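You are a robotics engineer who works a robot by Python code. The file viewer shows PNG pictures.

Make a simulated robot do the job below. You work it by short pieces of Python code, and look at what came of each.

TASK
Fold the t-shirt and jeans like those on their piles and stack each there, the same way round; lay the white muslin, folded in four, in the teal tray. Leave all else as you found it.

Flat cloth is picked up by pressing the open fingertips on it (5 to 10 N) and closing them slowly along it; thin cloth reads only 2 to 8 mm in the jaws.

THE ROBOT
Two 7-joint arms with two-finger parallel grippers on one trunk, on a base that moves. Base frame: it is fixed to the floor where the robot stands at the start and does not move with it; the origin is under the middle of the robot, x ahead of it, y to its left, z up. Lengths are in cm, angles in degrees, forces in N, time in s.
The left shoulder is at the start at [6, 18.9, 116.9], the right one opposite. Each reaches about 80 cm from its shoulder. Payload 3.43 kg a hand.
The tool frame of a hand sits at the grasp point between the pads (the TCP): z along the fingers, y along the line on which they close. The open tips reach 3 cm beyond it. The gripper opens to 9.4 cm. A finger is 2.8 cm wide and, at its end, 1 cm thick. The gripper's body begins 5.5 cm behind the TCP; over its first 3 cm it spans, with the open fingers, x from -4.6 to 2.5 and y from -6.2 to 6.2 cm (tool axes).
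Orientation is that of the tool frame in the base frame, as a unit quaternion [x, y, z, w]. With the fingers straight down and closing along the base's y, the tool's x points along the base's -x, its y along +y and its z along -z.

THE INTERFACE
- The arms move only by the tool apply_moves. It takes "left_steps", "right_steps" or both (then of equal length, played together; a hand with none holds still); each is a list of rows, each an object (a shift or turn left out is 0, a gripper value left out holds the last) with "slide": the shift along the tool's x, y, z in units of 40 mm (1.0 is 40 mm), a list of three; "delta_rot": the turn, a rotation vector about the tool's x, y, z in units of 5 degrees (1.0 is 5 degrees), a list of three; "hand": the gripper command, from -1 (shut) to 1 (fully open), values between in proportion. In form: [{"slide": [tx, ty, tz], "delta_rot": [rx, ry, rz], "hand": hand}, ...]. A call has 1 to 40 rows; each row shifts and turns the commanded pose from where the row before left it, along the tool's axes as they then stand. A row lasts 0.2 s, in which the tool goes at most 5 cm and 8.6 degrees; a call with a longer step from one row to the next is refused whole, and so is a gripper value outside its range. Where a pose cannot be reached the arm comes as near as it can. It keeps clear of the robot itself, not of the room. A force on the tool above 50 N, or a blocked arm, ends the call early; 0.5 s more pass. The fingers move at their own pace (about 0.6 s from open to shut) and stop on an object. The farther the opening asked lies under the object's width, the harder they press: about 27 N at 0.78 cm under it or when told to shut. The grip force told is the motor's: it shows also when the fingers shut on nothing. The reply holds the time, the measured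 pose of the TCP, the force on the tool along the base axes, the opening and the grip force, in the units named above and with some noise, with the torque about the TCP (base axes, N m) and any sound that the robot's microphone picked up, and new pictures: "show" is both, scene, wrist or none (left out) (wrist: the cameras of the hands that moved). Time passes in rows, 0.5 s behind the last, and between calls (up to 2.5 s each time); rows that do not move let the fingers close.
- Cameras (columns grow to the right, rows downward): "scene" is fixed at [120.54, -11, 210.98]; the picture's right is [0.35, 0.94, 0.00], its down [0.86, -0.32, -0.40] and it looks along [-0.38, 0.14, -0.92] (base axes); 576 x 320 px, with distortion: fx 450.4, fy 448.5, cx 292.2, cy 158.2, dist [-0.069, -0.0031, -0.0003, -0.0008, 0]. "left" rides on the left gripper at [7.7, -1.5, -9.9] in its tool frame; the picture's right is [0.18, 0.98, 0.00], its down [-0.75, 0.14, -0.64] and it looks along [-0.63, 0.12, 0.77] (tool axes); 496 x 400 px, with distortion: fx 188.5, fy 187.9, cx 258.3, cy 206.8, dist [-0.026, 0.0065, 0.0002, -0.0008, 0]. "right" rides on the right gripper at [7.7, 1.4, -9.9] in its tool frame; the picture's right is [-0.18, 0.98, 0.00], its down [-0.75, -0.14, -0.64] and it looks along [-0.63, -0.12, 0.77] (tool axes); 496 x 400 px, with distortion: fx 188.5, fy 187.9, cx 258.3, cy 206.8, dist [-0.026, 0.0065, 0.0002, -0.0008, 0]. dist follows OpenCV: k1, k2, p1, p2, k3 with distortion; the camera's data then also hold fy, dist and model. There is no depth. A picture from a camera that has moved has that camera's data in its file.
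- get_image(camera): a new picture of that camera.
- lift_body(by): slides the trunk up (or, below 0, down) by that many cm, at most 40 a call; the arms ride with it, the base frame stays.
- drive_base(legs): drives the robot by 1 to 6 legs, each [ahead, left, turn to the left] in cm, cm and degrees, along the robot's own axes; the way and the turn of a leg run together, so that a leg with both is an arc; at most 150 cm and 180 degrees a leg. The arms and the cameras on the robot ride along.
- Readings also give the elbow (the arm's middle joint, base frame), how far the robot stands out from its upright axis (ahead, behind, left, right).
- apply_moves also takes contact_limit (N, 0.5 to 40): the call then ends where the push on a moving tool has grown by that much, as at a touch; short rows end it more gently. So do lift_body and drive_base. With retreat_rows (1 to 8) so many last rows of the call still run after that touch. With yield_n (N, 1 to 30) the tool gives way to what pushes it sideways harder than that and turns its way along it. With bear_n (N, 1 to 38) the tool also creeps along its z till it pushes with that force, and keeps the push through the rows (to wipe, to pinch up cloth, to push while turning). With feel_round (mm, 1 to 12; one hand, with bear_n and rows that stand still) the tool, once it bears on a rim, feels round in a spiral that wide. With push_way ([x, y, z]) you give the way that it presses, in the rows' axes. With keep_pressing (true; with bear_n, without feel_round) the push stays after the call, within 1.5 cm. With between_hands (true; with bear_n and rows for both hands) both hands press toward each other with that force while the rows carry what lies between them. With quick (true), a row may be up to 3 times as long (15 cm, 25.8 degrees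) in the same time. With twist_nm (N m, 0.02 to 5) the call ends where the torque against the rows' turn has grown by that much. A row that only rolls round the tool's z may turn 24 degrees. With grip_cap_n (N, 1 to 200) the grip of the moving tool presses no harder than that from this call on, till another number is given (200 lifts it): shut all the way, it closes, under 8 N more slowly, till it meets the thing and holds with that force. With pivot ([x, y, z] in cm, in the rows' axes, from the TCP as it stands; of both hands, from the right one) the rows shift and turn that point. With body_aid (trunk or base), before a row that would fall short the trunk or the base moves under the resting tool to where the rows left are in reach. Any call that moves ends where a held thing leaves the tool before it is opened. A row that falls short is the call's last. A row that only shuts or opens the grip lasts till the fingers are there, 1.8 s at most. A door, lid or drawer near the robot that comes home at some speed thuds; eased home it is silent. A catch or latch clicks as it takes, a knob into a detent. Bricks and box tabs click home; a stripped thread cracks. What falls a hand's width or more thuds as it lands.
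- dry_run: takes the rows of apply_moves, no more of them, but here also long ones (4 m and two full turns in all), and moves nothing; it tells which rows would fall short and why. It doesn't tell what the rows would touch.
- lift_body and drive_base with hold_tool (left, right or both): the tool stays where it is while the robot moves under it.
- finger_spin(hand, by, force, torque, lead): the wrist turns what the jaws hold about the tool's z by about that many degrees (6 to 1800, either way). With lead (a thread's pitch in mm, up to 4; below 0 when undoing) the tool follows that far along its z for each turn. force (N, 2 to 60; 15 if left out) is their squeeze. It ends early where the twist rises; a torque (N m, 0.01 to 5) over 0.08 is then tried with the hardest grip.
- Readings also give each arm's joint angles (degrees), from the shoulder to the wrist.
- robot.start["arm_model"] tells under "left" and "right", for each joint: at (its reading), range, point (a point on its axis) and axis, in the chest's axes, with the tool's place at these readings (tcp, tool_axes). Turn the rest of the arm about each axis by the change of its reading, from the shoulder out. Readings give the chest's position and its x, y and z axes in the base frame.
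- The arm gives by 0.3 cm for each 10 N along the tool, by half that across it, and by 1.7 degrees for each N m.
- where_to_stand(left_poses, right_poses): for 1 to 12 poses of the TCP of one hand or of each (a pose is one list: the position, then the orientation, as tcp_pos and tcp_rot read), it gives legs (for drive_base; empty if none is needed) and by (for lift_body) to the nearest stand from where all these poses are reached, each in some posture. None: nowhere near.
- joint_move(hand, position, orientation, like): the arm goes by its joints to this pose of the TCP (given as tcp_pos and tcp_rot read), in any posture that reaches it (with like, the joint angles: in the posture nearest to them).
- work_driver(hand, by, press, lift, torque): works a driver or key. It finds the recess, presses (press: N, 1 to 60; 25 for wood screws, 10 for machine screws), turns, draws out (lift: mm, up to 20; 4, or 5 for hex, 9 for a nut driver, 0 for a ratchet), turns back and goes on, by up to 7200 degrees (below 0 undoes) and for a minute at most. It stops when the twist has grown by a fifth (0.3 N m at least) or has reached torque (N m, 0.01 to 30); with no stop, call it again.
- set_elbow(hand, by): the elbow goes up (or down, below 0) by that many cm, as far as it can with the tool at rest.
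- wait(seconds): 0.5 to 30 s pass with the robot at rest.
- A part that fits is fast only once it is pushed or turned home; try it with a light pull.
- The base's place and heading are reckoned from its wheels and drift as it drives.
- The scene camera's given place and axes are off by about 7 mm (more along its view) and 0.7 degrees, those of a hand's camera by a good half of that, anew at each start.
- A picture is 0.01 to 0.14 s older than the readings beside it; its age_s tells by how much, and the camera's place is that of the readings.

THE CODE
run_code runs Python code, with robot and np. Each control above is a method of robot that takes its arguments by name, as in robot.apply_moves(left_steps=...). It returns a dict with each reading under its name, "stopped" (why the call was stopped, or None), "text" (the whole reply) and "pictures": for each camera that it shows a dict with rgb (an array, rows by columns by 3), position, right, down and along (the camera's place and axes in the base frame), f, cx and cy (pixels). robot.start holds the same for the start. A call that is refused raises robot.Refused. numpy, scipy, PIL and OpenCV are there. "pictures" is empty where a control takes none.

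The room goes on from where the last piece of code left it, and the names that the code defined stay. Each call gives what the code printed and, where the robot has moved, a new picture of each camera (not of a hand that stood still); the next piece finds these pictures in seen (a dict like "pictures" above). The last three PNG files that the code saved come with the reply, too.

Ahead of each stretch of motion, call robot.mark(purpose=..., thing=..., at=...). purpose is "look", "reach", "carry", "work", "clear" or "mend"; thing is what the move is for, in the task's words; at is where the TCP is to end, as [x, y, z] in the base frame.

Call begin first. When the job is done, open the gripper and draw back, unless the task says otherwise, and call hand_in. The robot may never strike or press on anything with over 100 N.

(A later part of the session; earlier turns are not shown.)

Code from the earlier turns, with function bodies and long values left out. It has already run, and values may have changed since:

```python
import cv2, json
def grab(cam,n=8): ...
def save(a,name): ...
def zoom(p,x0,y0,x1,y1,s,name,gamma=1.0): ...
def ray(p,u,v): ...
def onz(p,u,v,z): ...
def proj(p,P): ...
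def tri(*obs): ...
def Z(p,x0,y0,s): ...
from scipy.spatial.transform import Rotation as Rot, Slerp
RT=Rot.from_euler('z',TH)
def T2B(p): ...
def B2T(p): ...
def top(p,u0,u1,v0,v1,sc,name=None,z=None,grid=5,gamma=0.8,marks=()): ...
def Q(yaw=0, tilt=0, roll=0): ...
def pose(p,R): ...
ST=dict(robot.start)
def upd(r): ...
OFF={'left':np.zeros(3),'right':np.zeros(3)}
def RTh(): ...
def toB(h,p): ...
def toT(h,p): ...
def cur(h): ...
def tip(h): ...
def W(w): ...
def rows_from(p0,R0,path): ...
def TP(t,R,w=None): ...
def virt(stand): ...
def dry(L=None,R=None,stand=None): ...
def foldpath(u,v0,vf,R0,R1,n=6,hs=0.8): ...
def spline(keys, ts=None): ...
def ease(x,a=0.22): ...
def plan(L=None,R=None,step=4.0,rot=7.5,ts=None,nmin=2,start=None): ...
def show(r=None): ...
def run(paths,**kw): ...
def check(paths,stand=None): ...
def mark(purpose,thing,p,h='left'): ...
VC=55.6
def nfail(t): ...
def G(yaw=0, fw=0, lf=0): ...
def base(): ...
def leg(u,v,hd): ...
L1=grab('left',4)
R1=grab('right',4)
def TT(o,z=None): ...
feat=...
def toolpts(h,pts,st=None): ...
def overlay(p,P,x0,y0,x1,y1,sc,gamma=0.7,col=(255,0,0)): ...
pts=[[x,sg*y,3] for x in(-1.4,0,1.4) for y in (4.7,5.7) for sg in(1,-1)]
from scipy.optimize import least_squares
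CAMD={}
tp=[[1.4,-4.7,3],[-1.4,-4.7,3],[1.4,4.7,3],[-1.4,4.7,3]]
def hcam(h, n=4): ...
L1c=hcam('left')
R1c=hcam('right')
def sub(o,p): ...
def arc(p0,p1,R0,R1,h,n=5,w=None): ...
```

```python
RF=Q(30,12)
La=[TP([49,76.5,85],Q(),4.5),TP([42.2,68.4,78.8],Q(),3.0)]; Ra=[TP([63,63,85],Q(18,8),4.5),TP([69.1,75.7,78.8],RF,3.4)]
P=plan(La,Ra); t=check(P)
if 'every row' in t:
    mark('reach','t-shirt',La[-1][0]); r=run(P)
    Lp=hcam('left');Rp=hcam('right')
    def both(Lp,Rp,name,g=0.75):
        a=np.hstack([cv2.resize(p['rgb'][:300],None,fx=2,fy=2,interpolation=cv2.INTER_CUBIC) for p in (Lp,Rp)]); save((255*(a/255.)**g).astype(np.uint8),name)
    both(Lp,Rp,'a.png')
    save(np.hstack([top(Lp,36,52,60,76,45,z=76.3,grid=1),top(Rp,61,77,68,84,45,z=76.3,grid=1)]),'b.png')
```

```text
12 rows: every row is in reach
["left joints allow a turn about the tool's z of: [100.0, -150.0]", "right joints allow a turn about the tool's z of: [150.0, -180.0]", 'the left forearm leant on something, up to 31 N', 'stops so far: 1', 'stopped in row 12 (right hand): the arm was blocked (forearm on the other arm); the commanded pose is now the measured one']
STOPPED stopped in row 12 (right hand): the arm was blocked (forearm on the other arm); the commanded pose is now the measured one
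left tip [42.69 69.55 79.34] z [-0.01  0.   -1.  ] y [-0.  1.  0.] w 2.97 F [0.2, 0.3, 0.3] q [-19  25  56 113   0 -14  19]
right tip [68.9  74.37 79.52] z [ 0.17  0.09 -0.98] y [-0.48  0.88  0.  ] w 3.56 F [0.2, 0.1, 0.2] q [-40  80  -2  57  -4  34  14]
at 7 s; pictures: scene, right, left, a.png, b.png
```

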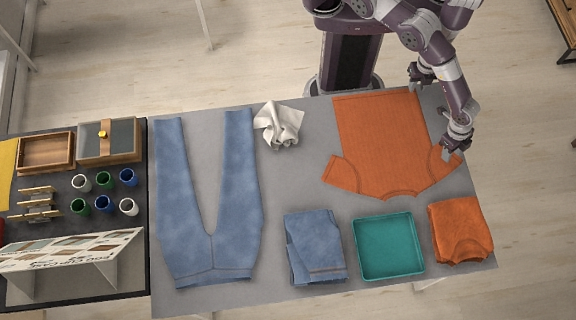

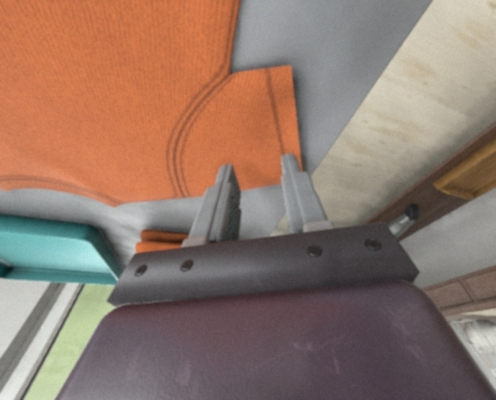

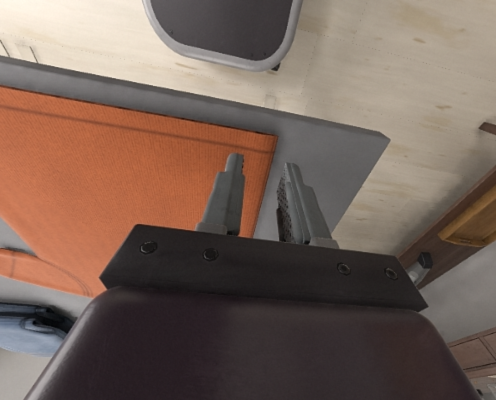

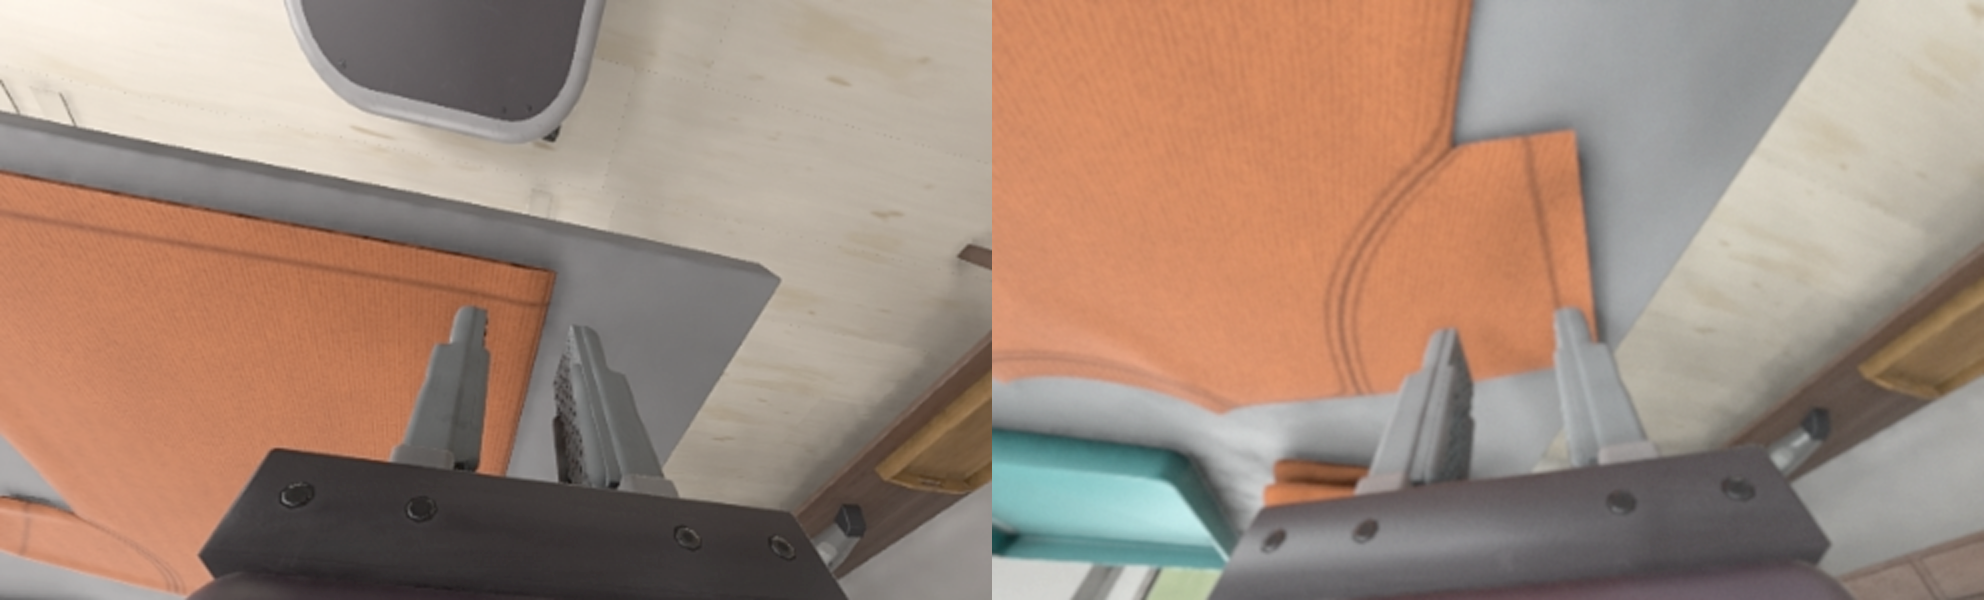

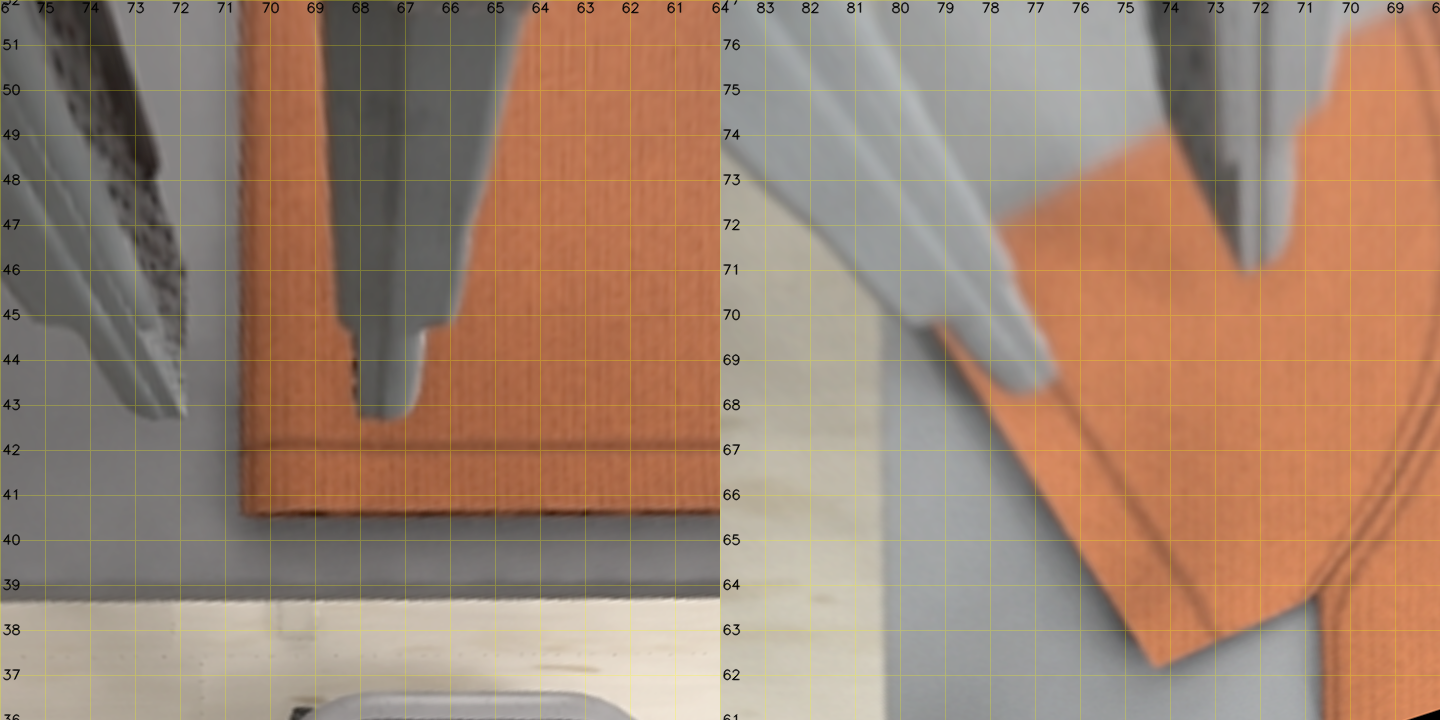

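```python
AM=robot.start['arm_model']
def fk(h,q):
    m=AM[h]; pts=np.array(m['point']+[m['tcp']],float); ax=np.array(m['axis'],float); Rt=Rot.from_matrix(np.array(m['tool_axes']).T)
    ax/=np.linalg.norm(ax,axis=1)[:,None]
    for i in range(7):
        Rr=Rot.from_rotvec(ax[i]*np.radians(q[i]-m['at'][i])); pts[i+1:]=Rr.apply(pts[i+1:]-pts[i])+pts[i]; ax[i+1:]=Rr.apply(ax[i+1:]) if i<6 else ax[i+1:]; Rt=Rr*Rt
    return pts,Rt
def chest():
    return np.array(ST['chest position']),Rot.from_matrix(np.array(ST['chest axes']).T)
def armB(h,q=None):
    c,Rc=chest(); pts,Rt=fk(h,ST[h+'_joint angles'] if q is None else q); return Rc.apply(pts)+c,Rc*Rt
print(ST['chest position'],ST['chest axes'],ST['robot x, y, heading'])
for h in('left','right'):
    pts,Rt=armB(h); print(h,ST[h+'_tcp_pos'],ST[h+'_elbow']); print(B2T(pts).round(1))
S2=grab('scene')
save(overlay(S2,np.vstack([armB('left')[0],armB('right')[0]]),300,0,530,180,7),'a.png')
```

```text
[31.49, 51.95, 116.65] [[0.9756, -0.2197, -0.0017], [0.2197, 0.9756, -0.0009], [0.0019, 0.0005, 1.0]] [31.2, 52.22, -12.5]
left [57.95, 58.82, 82.34] [60.79, 56.9, 129.99]
[[ 25.3  76.4 106.7]
 [ 25.3  76.4 116.7]
 [ 31.7  74.1 131. ]
 [ 47.   68.8 130. ]
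 [ 48.1  68.4 120.7]
 [ 43.8  69.9 102.9]
 [ 43.7  69.9  95.9]
 [ 43.6  70.   82.4]]
right [84.69, 57.6, 82.46] [61.38, 46.59, 119.31]
[[ 25.2  38.6 106.7]
 [ 25.2  38.6 116.7]
 [ 37.2  48.6 119.4]
 [ 49.8  58.9 119.3]
 [ 56.4  64.4 115.7]
 [ 66.4  72.7 102.7]
 [ 67.6  73.4  95.8]
 [ 70.   74.7  82.6]]
at 7 s; pictures: a.png
```

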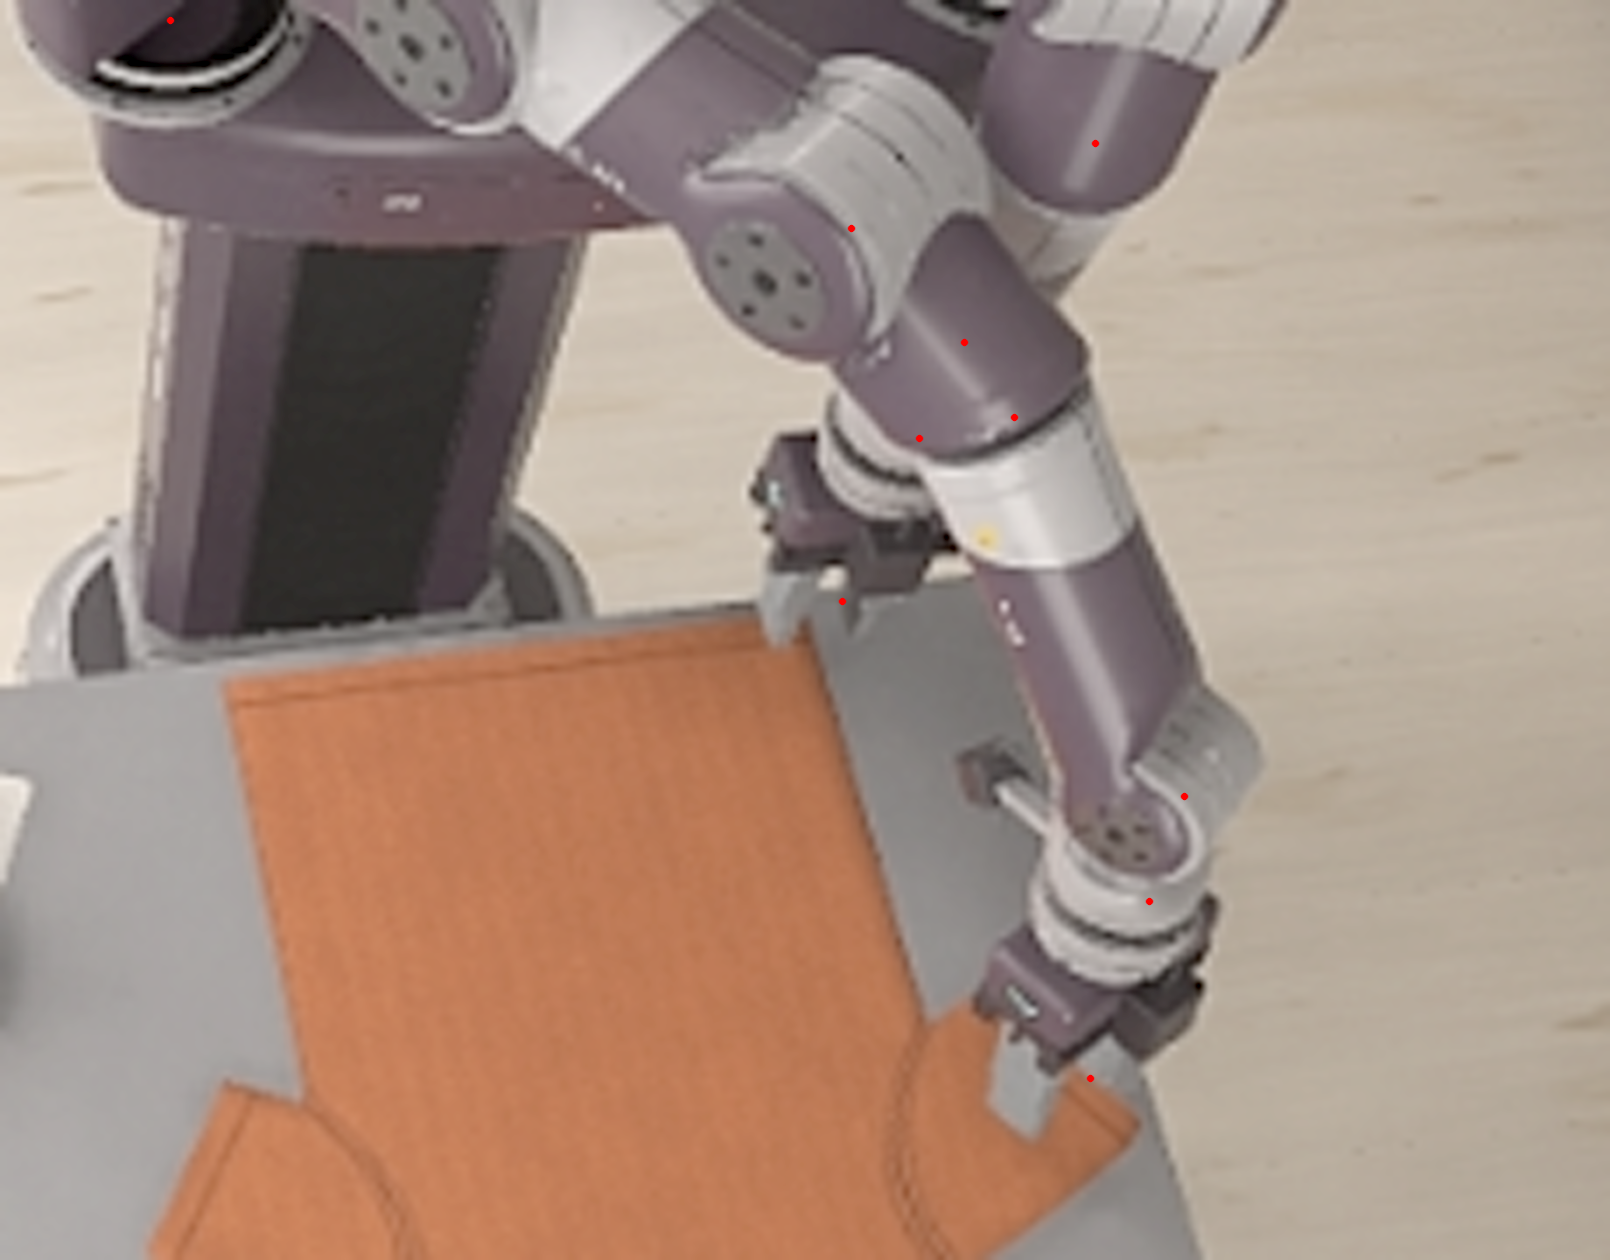

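```python
def _rot(a,t):
    K=np.array([[0,-a[2],a[1]],[a[2],0,-a[0]],[-a[1],a[0],0]]); return np.eye(3)+np.sin(t)*K+(1-np.cos(t))*K@K
_M={h:(np.array(AM[h]['point']+[AM[h]['tcp']],float),np.array(AM[h]['axis'],float)/np.linalg.norm(AM[h]['axis'],axis=1)[:,None],np.array(AM[h]['tool_axes']).T,np.array(AM[h]['at']),np.array(AM[h]['range'])) for h in AM}
def fk2(h,q):
    P,A,T,at,_=_M[h]; R=np.eye(3); pts=[P[0]]; ax=[]
    for i in range(7):
        ax.append(R@A[i]); R=R@_rot(A[i],np.radians(q[i]-at[i])); pts.append(pts[-1]+R@(P[i+1]-P[i]))
    return np.array(pts),np.array(ax),R@T
def ik(h,q,p,Rm,it=25):
    q=np.array(q,float); rg=_M[h][4]
    for k in range(it):
        pts,ax,R=fk2(h,q); e=np.r_[p-pts[-1],20*Rot.from_matrix(Rm@R.T).as_rotvec()]
        if np.linalg.norm(e)<0.05: break
        J=np.vstack([np.cross(ax,pts[-1]-pts[:7]).T,20*ax.T]); free=np.ones(7,bool)
        ec=e*min(1,6/np.linalg.norm(e))
        for _ in range(3):
            Jf=J*free; dq=np.degrees(Jf.T@np.linalg.solve(Jf@Jf.T+1.0*np.eye(6),ec))
            bad=((q<=rg[:,0]+2.01)&(dq<0))|((q>=rg[:,1]-2.01)&(dq>0))
            if not (bad&free).any(): break
            free&=~bad
        q=np.clip(q+dq,rg[:,0]+2,rg[:,1]-2)
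    pts,ax,R=fk2(h,q)
    return q,float(np.linalg.norm(np.r_[p-pts[-1],20*Rot.from_matrix(Rm@R.T).as_rotvec()]))
def spheres(h,q):
    pts,ax,R=fk2(h,q); C=[];r=[]
    for i,rad in((1,5),(2,4.8),(3,4.5),(4,4.2),(5,4.3)):
        for t in np.linspace(0,1,7): C.append(pts[i]*(1-t)+pts[i+1]*t); r.append(rad)
    n=len(C)
    for x,y,z,rad in[(0,0,-10,4.3),(-1,3.6,-8.5,3.4),(-1,-3.6,-8.5,3.4),(-1.5,0,-7.5,3.2),(7.9,0,-10.5,2.3),(0,0,-3,2.6),(0,0,0,2),(0,0,2,1.5)]:
        C.append(pts[-1]+R@np.array([x,y,z])); r.append(rad)
    return np.array(C),np.array(r)
def gap(ql,qr):
    a,ra=spheres('left',ql); b,rb=spheres('right',qr)
    return float((np.linalg.norm(a[:,None]-b[None],axis=2)-ra[:,None]-rb[None]).min())
def bodygap(h,q):
    C,r=spheres(h,q); C=C[24:];r=r[24:]
    # chest: rounded slab under the shoulders
    d=np.stack([np.maximum(C[:,0]-6,0),np.maximum(abs(C[:,1])-19,0)],1); dh=np.linalg.norm(d,axis=1)-8.5
    dz=np.maximum(-18-C[:,2],C[:,2]+4)
    D=np.where((dh>0)|(dz>0),np.hypot(np.maximum(dh,0),np.maximum(dz,0)),np.maximum(dh,dz))
    return float((D-r).min())
def tochest(h,p,R,stand=None):
    c,Rc=chest(); pb=toB(h,p); Rb=RTh()*R
    if stand is not None:
        pv,Rv,_=virt(stand)(p,R); pb=toB(h,pv); Rb=RTh()*Rv
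    return Rc.inv().apply(pb-c),(Rc.inv()*Rb).as_matrix()
def sim(paths,stand=None,q0=None,verbose=False,skip=0):
    q={h:np.array((q0 or {}).get(h,ST[h+'_joint angles']),float) for h in('left','right')}
    n=len(next(iter(paths.values()))); G_=[];E=[];B=[]
    for i in range(n):
        e={'left':0,'right':0}
        for h in paths: q[h],e[h]=ik(h,q[h],*tochest(h,paths[h][i][0],paths[h][i][1],stand),it=60 if i==0 else 25)
        G_.append(gap(q['left'],q['right'])); E.append([e['left'],e['right']]); B.append(min(bodygap(h,q[h]) for h in q))
        if verbose: print(i,round(G_[-1],1),np.round(E[-1],1),round(B[-1],1),q['left'].round(),q['right'].round())
    return dict(gap=round(min(G_[skip:]),1),at=int(np.argmin(G_[skip:]))+skip,err=np.max(E[skip:],0).round(1).tolist(),body=round(min(B[skip:]),1)),q
print('gap now',gap(ST['left_joint angles'],ST['right_joint angles']))
q00={h:robot.start[h+'_joint angles'] for h in('left','right')}
print(sim(P,q0=q00))
def sidefold(sg,tilt=12):
    RF=Q(sg*30,tilt); m=lambda p:[p[0],VC+sg*(p[1]-VC),p[2]]
    N=[TP(m([42.2,68.2,79]),Q()),TP(m([42.2,68.2,76]),Q())]+arc(m([42.2,66.8,76]),m([42.2,61,77.2]),Q(),G(0,0,sg*25),3)
    F=[TP(m([69.6,76,79]),RF),TP(m([69.6,76,76]),RF)]+arc(m([70.4,74.6,76]),m([70.4,53.5,77.5]),RF,G(-sg*30,10,sg*30),8.5)
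    return N,F
N,F=sidefold(1)
for stand in [(18,57.3,0,0),(19,50,0,0),(19,46,0,0),(18,52,15,0),(19,48,15,0),(19,44,15,0),(18,50,25,0),(19,44,25,0),(21,42,25,0),(21,40,35,0),(18,45,35,0)]:
    print(stand,sim({'left':N,'right':F},stand)[0])
```

```text
gap now -0.05559020582504104
({'gap': -1.7, 'at': 11, 'err': [0.0, 0.0], 'body': 3.5}, {'left': array([-2.24732163e+01,  3.20977007e+01,  4.93703518e+01,  1.16909301e+02,
        6.27583461e-02, -1.83673715e+01,  2.24975880e+01]), 'right': array([-40.5254073 ,  80.62081008,   4.66841375,  46.22058956,
        -3.60767529,  36.69976905,  13.1050433 ])})
(18, 57.3, 0, 0) {'gap': -2.0, 'at': 2, 'err': [0.0, 0.0], 'body': 3.9}
(19, 50, 0, 0) {'gap': 0.6, 'at': 2, 'err': [0.0, 10.2], 'body': 3.7}
(19, 46, 0, 0) {'gap': 2.2, 'at': 6, 'err': [0.0, 24.1], 'body': 3.7}
(18, 52, 15, 0) {'gap': 1.8, 'at': 2, 'err': [0.0, 0.0], 'body': 4.0}
(19, 48, 15, 0) {'gap': 2.8, 'at': 2, 'err': [0.0, 0.0], 'body': 4.1}
(19, 44, 15, 0) {'gap': 4.9, 'at': 6, 'err': [0.0, 3.0], 'body': 4.9}
(18, 50, 25, 0) {'gap': 3.4, 'at': 1, 'err': [0.0, 0.0], 'body': 3.3}
(19, 44, 25, 0) {'gap': 5.5, 'at': 2, 'err': [0.0, 0.0], 'body': 4.9}
(21, 42, 25, 0) {'gap': 6.1, 'at': 2, 'err': [0.0, 0.0], 'body': 3.9}
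(21, 40, 35, 0) {'gap': 7.3, 'at': 2, 'err': [0.0, 0.0], 'body': 4.6}
(18, 45, 35, 0) {'gap': 6.0, 'at': 1, 'err': [0.0, 0.0], 'body': 2.8}
at 7 s; pictures: none, as the robot has not moved
```

```python
def sidefold2(sg,tilt0,fw1,lf1,lfn=25):
    RF=Q(sg*30,tilt0); m=lambda p:[p[0],VC+sg*(p[1]-VC),p[2]]
    N=[TP(m([42.2,68.2,79]),Q()),TP(m([42.2,68.2,76]),Q())]+arc(m([42.2,66.8,76]),m([42.2,61,77.2]),Q(),G(0,0,sg*lfn),3)
    F=[TP(m([69.6,76,79]),RF),TP(m([69.6,76,76]),RF)]+arc(m([70.4,74.6,76]),m([70.4,53.5,77.5]),RF,G(-sg*30,fw1,sg*lf1),8.5)
    return N,F
N1,F1=sidefold2(1,12,10,30); N2,F2=sidefold2(-1,0,0,15,20)
for hd in (25,35,45,55):
  for u,v in [(17,44),(17,38),(20,42),(20,37),(23,38),(23,33)]:
    stand=(u,v,hd,0); a,q=sim({'left':N1,'right':F1},stand); b,q=sim({'left':N2,'right':F2},stand,q0=q)
    print(stand,a,b)
```

```text
(17, 44, 25, 0) {'gap': 5.2, 'at': 2, 'err': [0.0, 0.2], 'body': 6.7} {'gap': 1.9, 'at': 6, 'err': [0.2, 0.3], 'body': 3.0}
(17, 38, 25, 0) {'gap': 7.3, 'at': 3, 'err': [0.0, 12.0], 'body': 9.1} {'gap': 6.1, 'at': 0, 'err': [0.0, 3.4], 'body': 4.5}
(20, 42, 25, 0) {'gap': 6.2, 'at': 2, 'err': [0.0, 0.1], 'body': 4.8} {'gap': 4.0, 'at': 0, 'err': [0.0, 0.0], 'body': 1.5}
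(20, 37, 25, 0) {'gap': 8.4, 'at': 3, 'err': [0.0, 7.2], 'body': 6.9} {'gap': 7.1, 'at': 0, 'err': [0.0, 1.8], 'body': 3.5}
(23, 38, 25, 0) {'gap': 7.4, 'at': 6, 'err': [0.0, 4.2], 'body': 3.8} {'gap': 8.1, 'at': 0, 'err': [0.0, 0.5], 'body': 0.4}
(23, 33, 25, 0) {'gap': 8.8, 'at': 0, 'err': [0.0, 10.5], 'body': 5.9} {'gap': 10.1, 'at': 0, 'err': [0.0, 3.6], 'body': 2.5}
(17, 44, 35, 0) {'gap': 6.6, 'at': 1, 'err': [0.0, 0.0], 'body': 4.3} {'gap': 4.4, 'at': 1, 'err': [0.0, 0.0], 'body': -0.2}
(17, 38, 35, 0) {'gap': 7.9, 'at': 1, 'err': [0.0, 3.6], 'body': 7.4} {'gap': 7.5, 'at': 1, 'err': [0.0, 0.6], 'body': 3.3}
(20, 42, 35, 0) {'gap': 6.4, 'at': 2, 'err': [0.0, 0.0], 'body': 4.3} {'gap': 2.5, 'at': 1, 'err': [0.0, 0.0], 'body': -0.4}
(20, 37, 35, 0) {'gap': 8.6, 'at': 1, 'err': [0.0, 0.7], 'body': 5.6} {'gap': 8.1, 'at': 1, 'err': [0.0, 2.0], 'body': 1.6}
(23, 38, 35, 0) {'gap': 8.4, 'at': 6, 'err': [0.0, 0.0], 'body': 4.1} {'gap': 6.0, 'at': 0, 'err': [0.0, 1.7], 'body': -0.5}
(23, 33, 35, 0) {'gap': 9.7, 'at': 1, 'err': [0.0, 4.8], 'body': 6.1} {'gap': 8.4, 'at': 6, 'err': [0.0, 0.8], 'body': 2.3}
(17, 44, 45, 0) {'gap': 7.3, 'at': 1, 'err': [0.0, 0.0], 'body': 2.7} {'gap': 1.3, 'at': 1, 'err': [0.0, 0.0], 'body': -2.7}
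(17, 38, 45, 0) {'gap': 8.8, 'at': 1, 'err': [0.0, 0.0], 'body': 6.6} {'gap': 5.3, 'at': 1, 'err': [0.0, 0.0], 'body': 1.4}
(20, 42, 45, 0) {'gap': 7.8, 'at': 1, 'err': [0.0, 0.0], 'body': 1.9} {'gap': 3.0, 'at': 1, 'err': [0.0, 0.5], 'body': -3.4}
(20, 37, 45, 0) {'gap': 9.3, 'at': 1, 'err': [0.0, 0.0], 'body': 5.1} {'gap': 6.4, 'at': 1, 'err': [0.0, 1.4], 'body': 0.0}
(23, 38, 45, 0) {'gap': 9.0, 'at': 1, 'err': [0.0, 0.0], 'body': 2.4} {'gap': 6.0, 'at': 1, 'err': [0.0, 1.0], 'body': -2.6}
(23, 33, 45, 0) {'gap': 10.2, 'at': 1, 'err': [0.0, 0.0], 'body': 5.8} {'gap': 7.7, 'at': 6, 'err': [0.0, 2.0], 'body': 1.5}
(17, 44, 55, 0) {'gap': 4.8, 'at': 6, 'err': [0.0, 0.0], 'body': 0.3} {'gap': -2.0, 'at': 1, 'err': [0.0, 0.0], 'body': -5.9}
(17, 38, 55, 0) {'gap': 9.4, 'at': 1, 'err': [0.0, 0.0], 'body': 4.8} {'gap': 2.6, 'at': 1, 'err': [0.0, 0.0], 'body': -1.3}
(20, 42, 55, 0) {'gap': 6.6, 'at': 6, 'err': [0.0, 0.0], 'body': 0.2} {'gap': -0.5, 'at': 1, 'err': [0.0, 0.0], 'body': -5.9}
(20, 37, 55, 0) {'gap': 9.8, 'at': 1, 'err': [0.0, 0.0], 'body': 4.0} {'gap': 3.4, 'at': 1, 'err': [0.0, 0.7], 'body': -2.0}
(23, 38, 55, 0) {'gap': 9.8, 'at': 1, 'err': [0.0, 0.0], 'body': 1.5} {'gap': 3.1, 'at': 1, 'err': [0.0, 0.4], 'body': -4.5}
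(23, 33, 55, 0) {'gap': 10.9, 'at': 1, 'err': [0.0, 0.0], 'body': 5.2} {'gap': 6.7, 'at': 1, 'err': [0.0, 1.3], 'body': -0.3}
at 7 s; pictures: none, as the robot has not moved
```

```python
b0=np.array(base()); b1=np.array([18,39,38.]); q=None
hold={h:[cur(h)+(None,)] for h in('left','right')}
for k in np.linspace(0,1,7):
    a,q=sim(hold,tuple(b0+(b1-b0)*k)+(0,),q0=q); print(a)
a,q=sim({'left':N1,'right':F1},tuple(b1)+(0,),q0=q); b,q=sim({'left':N2,'right':F2},tuple(b1)+(0,),q0=q); print(a,b)
lg=leg(*b1); print(lg)
```

```text
{'gap': 0.1, 'at': 0, 'err': [0.0, 0.0], 'body': 3.7}
{'gap': 1.9, 'at': 0, 'err': [0.0, 0.0], 'body': 4.5}
{'gap': 3.8, 'at': 0, 'err': [0.0, 0.0], 'body': 5.7}
{'gap': 5.5, 'at': 0, 'err': [0.0, 0.0], 'body': 7.6}
{'gap': 6.8, 'at': 0, 'err': [0.0, 0.0], 'body': 10.0}
{'gap': 7.8, 'at': 0, 'err': [0.0, 0.0], 'body': 12.8}
{'gap': 8.8, 'at': 0, 'err': [0.0, 0.0], 'body': 15.9}
{'gap': 7.9, 'at': 1, 'err': [0.0, 0.0], 'body': 5.7} {'gap': 7.1, 'at': 1, 'err': [0.0, 0.0], 'body': 1.2}
[-6.127836898915909, -17.567837668759594, 37.9]
at 7 s; pictures: none, as the robot has not moved
```

```python
mark('mend','t-shirt',cur('left')[0])
r=upd(robot.drive_base(legs=[lg],hold_tool='both')); print(r['text']); print(base()); show(r)
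print('gap',gap(ST['left_joint angles'],ST['right_joint angles']))
Lp=hcam('left');Rp=hcam('right')
save(np.hstack([top(Lp,36,52,60,76,45,z=76.3,grid=1),top(Rp,61,77,68,84,45,z=76.3,grid=1)]),'b.png')
```

```text
time: 11.9
left_tcp_pos: [57.99, 58.69, 82.38]
left_tcp_rot: [0.104, 0.995, 0.001, -0.004]
left_ft_force: [-0.2, 0.3, 0.2]
left_moment: [-0.04, -0.02, 0.0]
left_width: 2.97
left_gripper_force: 0.0
left_joint angles: [-15.6, 48.3, 19.4, 113.6, 12.3, -1.0, -25.9]
left_elbow: [55.01, 58.5, 130.1]
right_tcp_pos: [84.6, 57.53, 82.39]
right_tcp_rot: [-0.143, 0.985, 0.014, 0.098]
right_ft_force: [0.0, 0.1, 0.2]
right_moment: [-0.02, 0.0, 0.0]
right_width: 3.56
right_gripper_force: 0.0
right_joint angles: [-22.3, 82.8, -2.4, 51.1, -7.2, 38.1, 28.2]
right_elbow: [63.12, 41.89, 117.9]
the left forearm leant on something, up to 9 N
trunk travel left (down, up): [-73.9, 25.1]
robot x, y, heading: [27.3, 38.01, 17.4]
stands out: [64.0, 24.0, 27.0, 27.0]
chest position: [27.29, 38.0, 116.67]
chest axes: [[0.9553, 0.2955, -0.0021], [-0.2955, 0.9554, -0.0003], [0.0019, 0.0009, 1.0]]
stops so far: 1
cut short: leg 1
(np.float64(17.350902995445225), np.float64(42.5499066114174), np.float64(30.0))
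left tip [42.77 69.43 79.38] z [-0.01  0.   -1.  ] y [-0.01  1.    0.  ] w 2.97 F [-0.2, 0.3, 0.2] q [-16  48  19 114  12  -1 -26]
right tip [68.83 74.29 79.45] z [ 0.17  0.1  -0.98] y [-0.49  0.87 -0.  ] w 3.56 F [0.0, 0.1, 0.2] q [-22  83  -2  51  -7  38  28]
gap 7.203759503274597
at 12 s; pictures: scene, b.png
```

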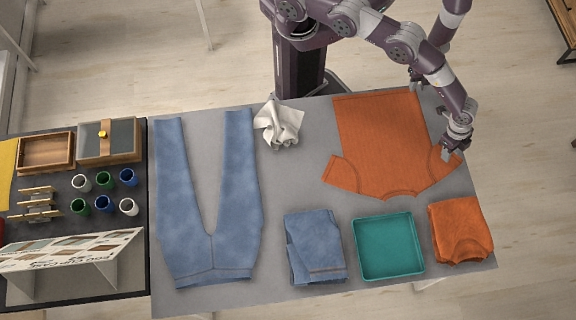

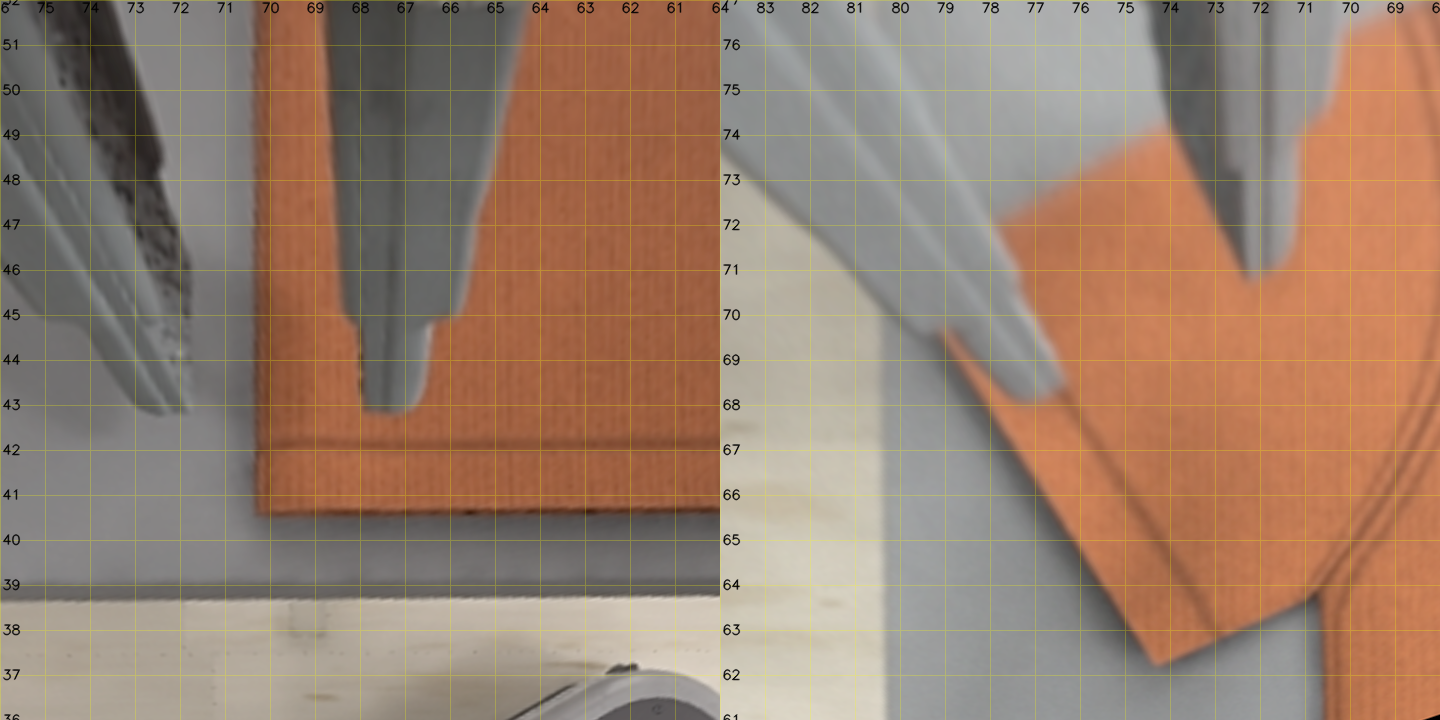

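```python
RF=Q(32,12)
La=[TP([42.3,68.0,77.3],Q())]; Ra=[TP([69.9,76.1,77.5],RF)]
P=plan(La,Ra,step=1.5); print(sim(P)[0]); check(P)
mark('reach','t-shirt',TP([42.3,68,76],Q())[0]); r=run(P)
Z0={'slide':[0,0,0]}
def act(**kw):
    r=upd(robot.apply_moves(**kw))
    extra=[x for x in r['text'].split('\n') if not x.startswith(('time','left_','right_','trunk travel','robot x','stands out','chest','stops so'))and 'joints allow' not in x]
    if extra: print(extra)
    show(r); return r
r=act(left_steps=[Z0]*7,right_steps=[Z0]*7,bear_n=7)
Lp=hcam('left');Rp=hcam('right')
def near2(name,ps,sc=5):
    a=np.hstack([cv2.resize(p['rgb'][90:270,160:360],None,fx=sc,fy=sc,interpolation=cv2.INTER_CUBIC) for p in ps]); save((255*(a/255.)**.75).astype(np.uint8),name)
near2('a.png',(Lp,Rp),4)
```

```text
{'gap': 6.7, 'at': 1, 'err': [0.0, 0.0], 'body': 12.9}
2 rows: every row is in reach
["left joints allow a turn about the tool's z of: [320.0, -340.0]", "right joints allow a turn about the tool's z of: [140.0, -190.0]", 'stops so far: 1']
left tip [42.23 67.98 77.41] z [ 0.  0. -1.] y [-0.  1.  0.] w 2.97 F [0.2, 0.6, -0.1] q [-18  47  29 108   2  -4 -14]
right tip [69.79 75.98 77.57] z [ 0.18  0.11 -0.98] y [-0.53  0.85  0.  ] w 3.56 F [0.3, 0.0, 0.3] q [-22  93  -6  38  -6  44  25]
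left tip [42.23 67.91 76.2 ] z [ 0.  0. -1.] y [-0.  1.  0.] w 2.97 F [-1.5, -0.5, 8.7] q [-18  49  29 106   0  -4 -12]
right tip [69.98 76.09 77.01] z [ 0.18  0.11 -0.98] y [-0.53  0.85  0.  ] w 3.46 F [-0.6, -0.2, 6.4] q [-22  97  -8  33  -6  46  23]
at 15 s; pictures: scene, right, left, a.png
```

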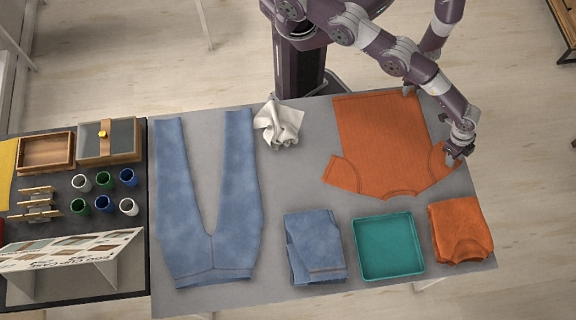

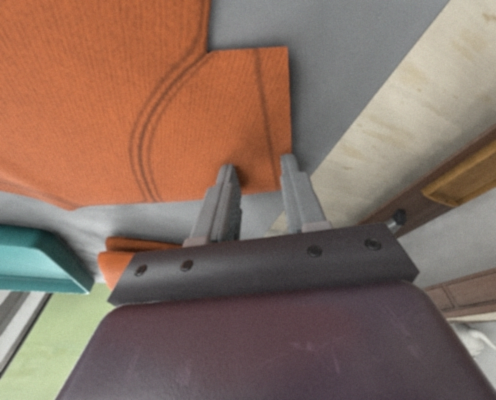

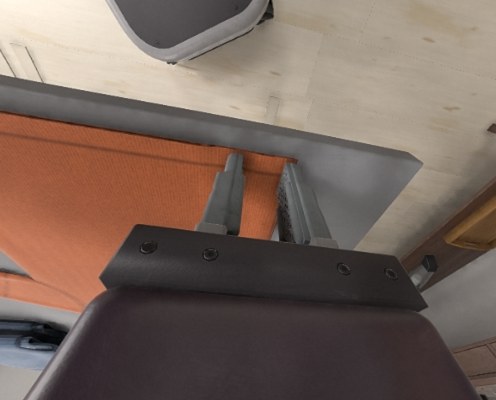

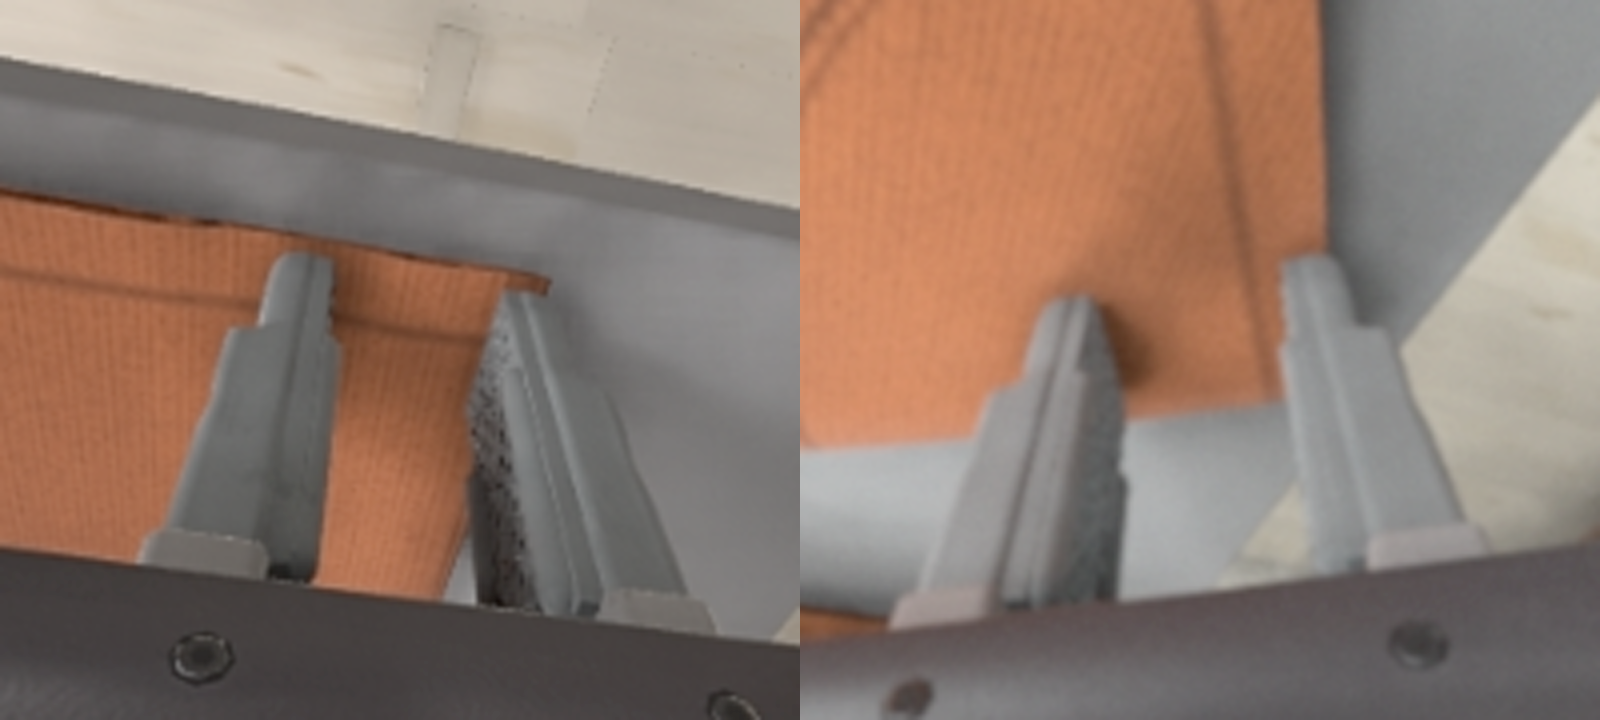

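```python
def close_rows(w0,side,n=7,wend=0.3,tail=2):
    # side: the finger (+1/-1 along tool y) that stays where it is; 0: both move
    rows=[]; ws=np.linspace(w0,0,n+1)[1:]; prev=w0
    for w in ws:
        d=(prev-max(w,wend))/2; prev=max(w,wend)
        rows.append({'slide':[0,side*d/4,0],'hand':W(w)})
    return rows+[{'slide':[0,0,0],'hand':-1}]*tail
mark('work','t-shirt',cur('left')[0])
r=act(left_steps=close_rows(2.97,-1),right_steps=close_rows(3.46,-1),bear_n=7)
print(ST['left_gripper_force'],ST['right_gripper_force'])
Lp=hcam('left');Rp=hcam('right'); near2('a.png',(Lp,Rp),4)
```

```text
left tip [42.3  66.66 76.24] z [ 0. -0. -1.] y [ 0.  1. -0.] w 0.4 F [0.8, 0.7, 4.8] q [-20  49  30 106   0  -4 -10]
right tip [70.82 74.86 77.  ] z [ 0.17  0.11 -0.98] y [-0.53  0.85  0.  ] w 0.4 F [-1.5, 1.8, 7.7] q [-21  94  -6  37  -5  44  22]
27.0 27.1
at 17 s; pictures: scene, right, left, a.png
```

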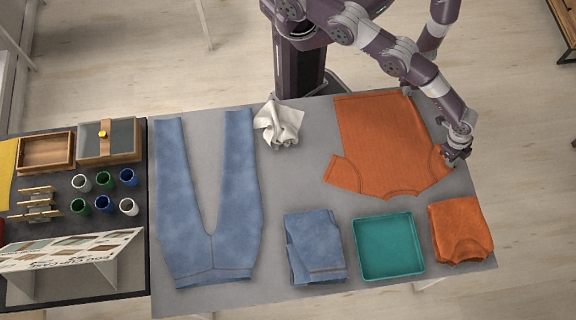

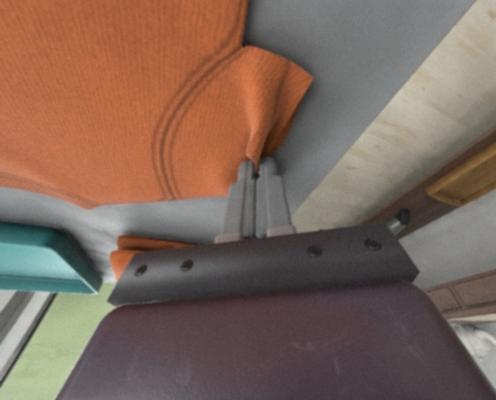

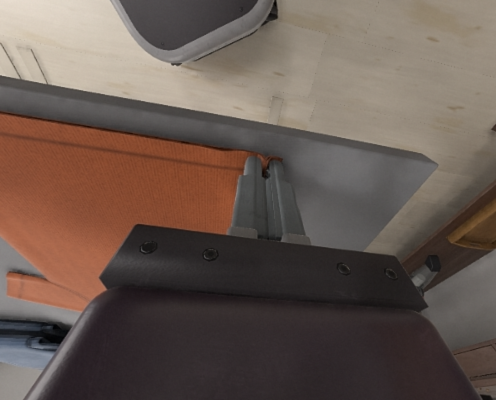

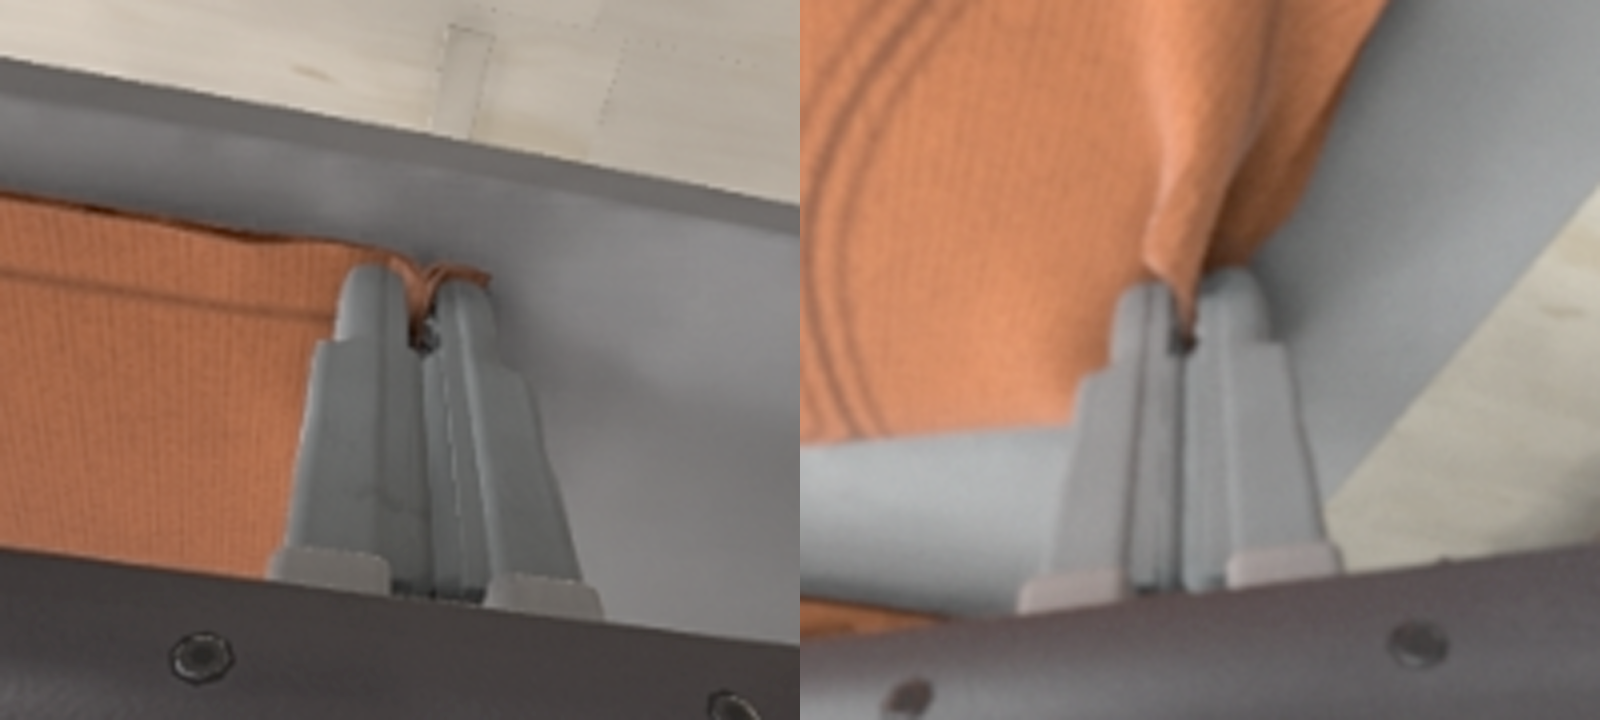

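```python
Lf=arc([42.3,66.66,76.4],[42.3,61.0,77.4],Q(),G(0,0,28),2.8,n=6)
Rf=arc([70.8,74.86,77.1],[70.8,53.1,78.4],cur('right')[1],G(-30,8,30),8.8,n=6)
P=plan(Lf,Rf,step=2.8,rot=6.5,ts=range(7)); print(sim(P)[0]); t=check(P)
```

```text
{'gap': 5.6, 'at': 3, 'err': [0.0, 0.0], 'body': 6.7}
17 rows: every row is in reach
at 17 s; pictures: scene
```

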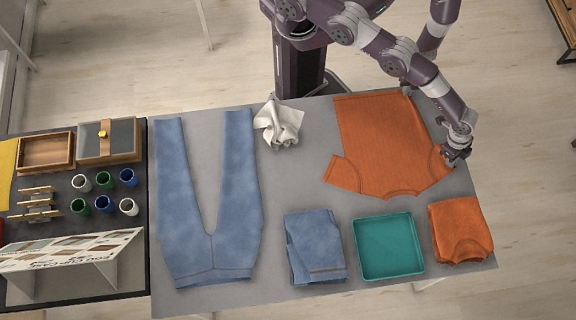

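```python
mark('work','t-shirt',Rf[-1][0],'right'); r=run(P)
def look(u0,u1,v0,v1,sc=20,z=76.5,grid=5,hands=True):
    global Sp,Lp,Rp
    Sp=grab('scene'); top(Sp,u0,u1,v0,v1,sc,'s.png',z=z,grid=grid)
    if hands:
        Lp=hcam('left');Rp=hcam('right'); both(Lp,Rp,'h.png')
look(36,84,28,82)
```

```text
["left joints allow a turn about the tool's z of: [90.0, -290.0]", "right joints allow a turn about the tool's z of: [230.0, -170.0]", 'stops so far: 1']
left tip [42.28 60.95 77.18] z [ 0.    0.47 -0.88] y [-0.    0.88  0.47] w 0.4 F [-0.3, -0.6, 1.1] q [-52  71  -5 120 100 -26 -77]
right tip [70.85 53.02 78.04] z [ 0.14  0.49 -0.86] y [0.46 0.74 0.5 ] w 0.36 F [0.3, 0.0, 0.3] q [ 11  46  48  68  92  25 -39]
at 24 s; pictures: scene, right, left, s.png, h.png
```

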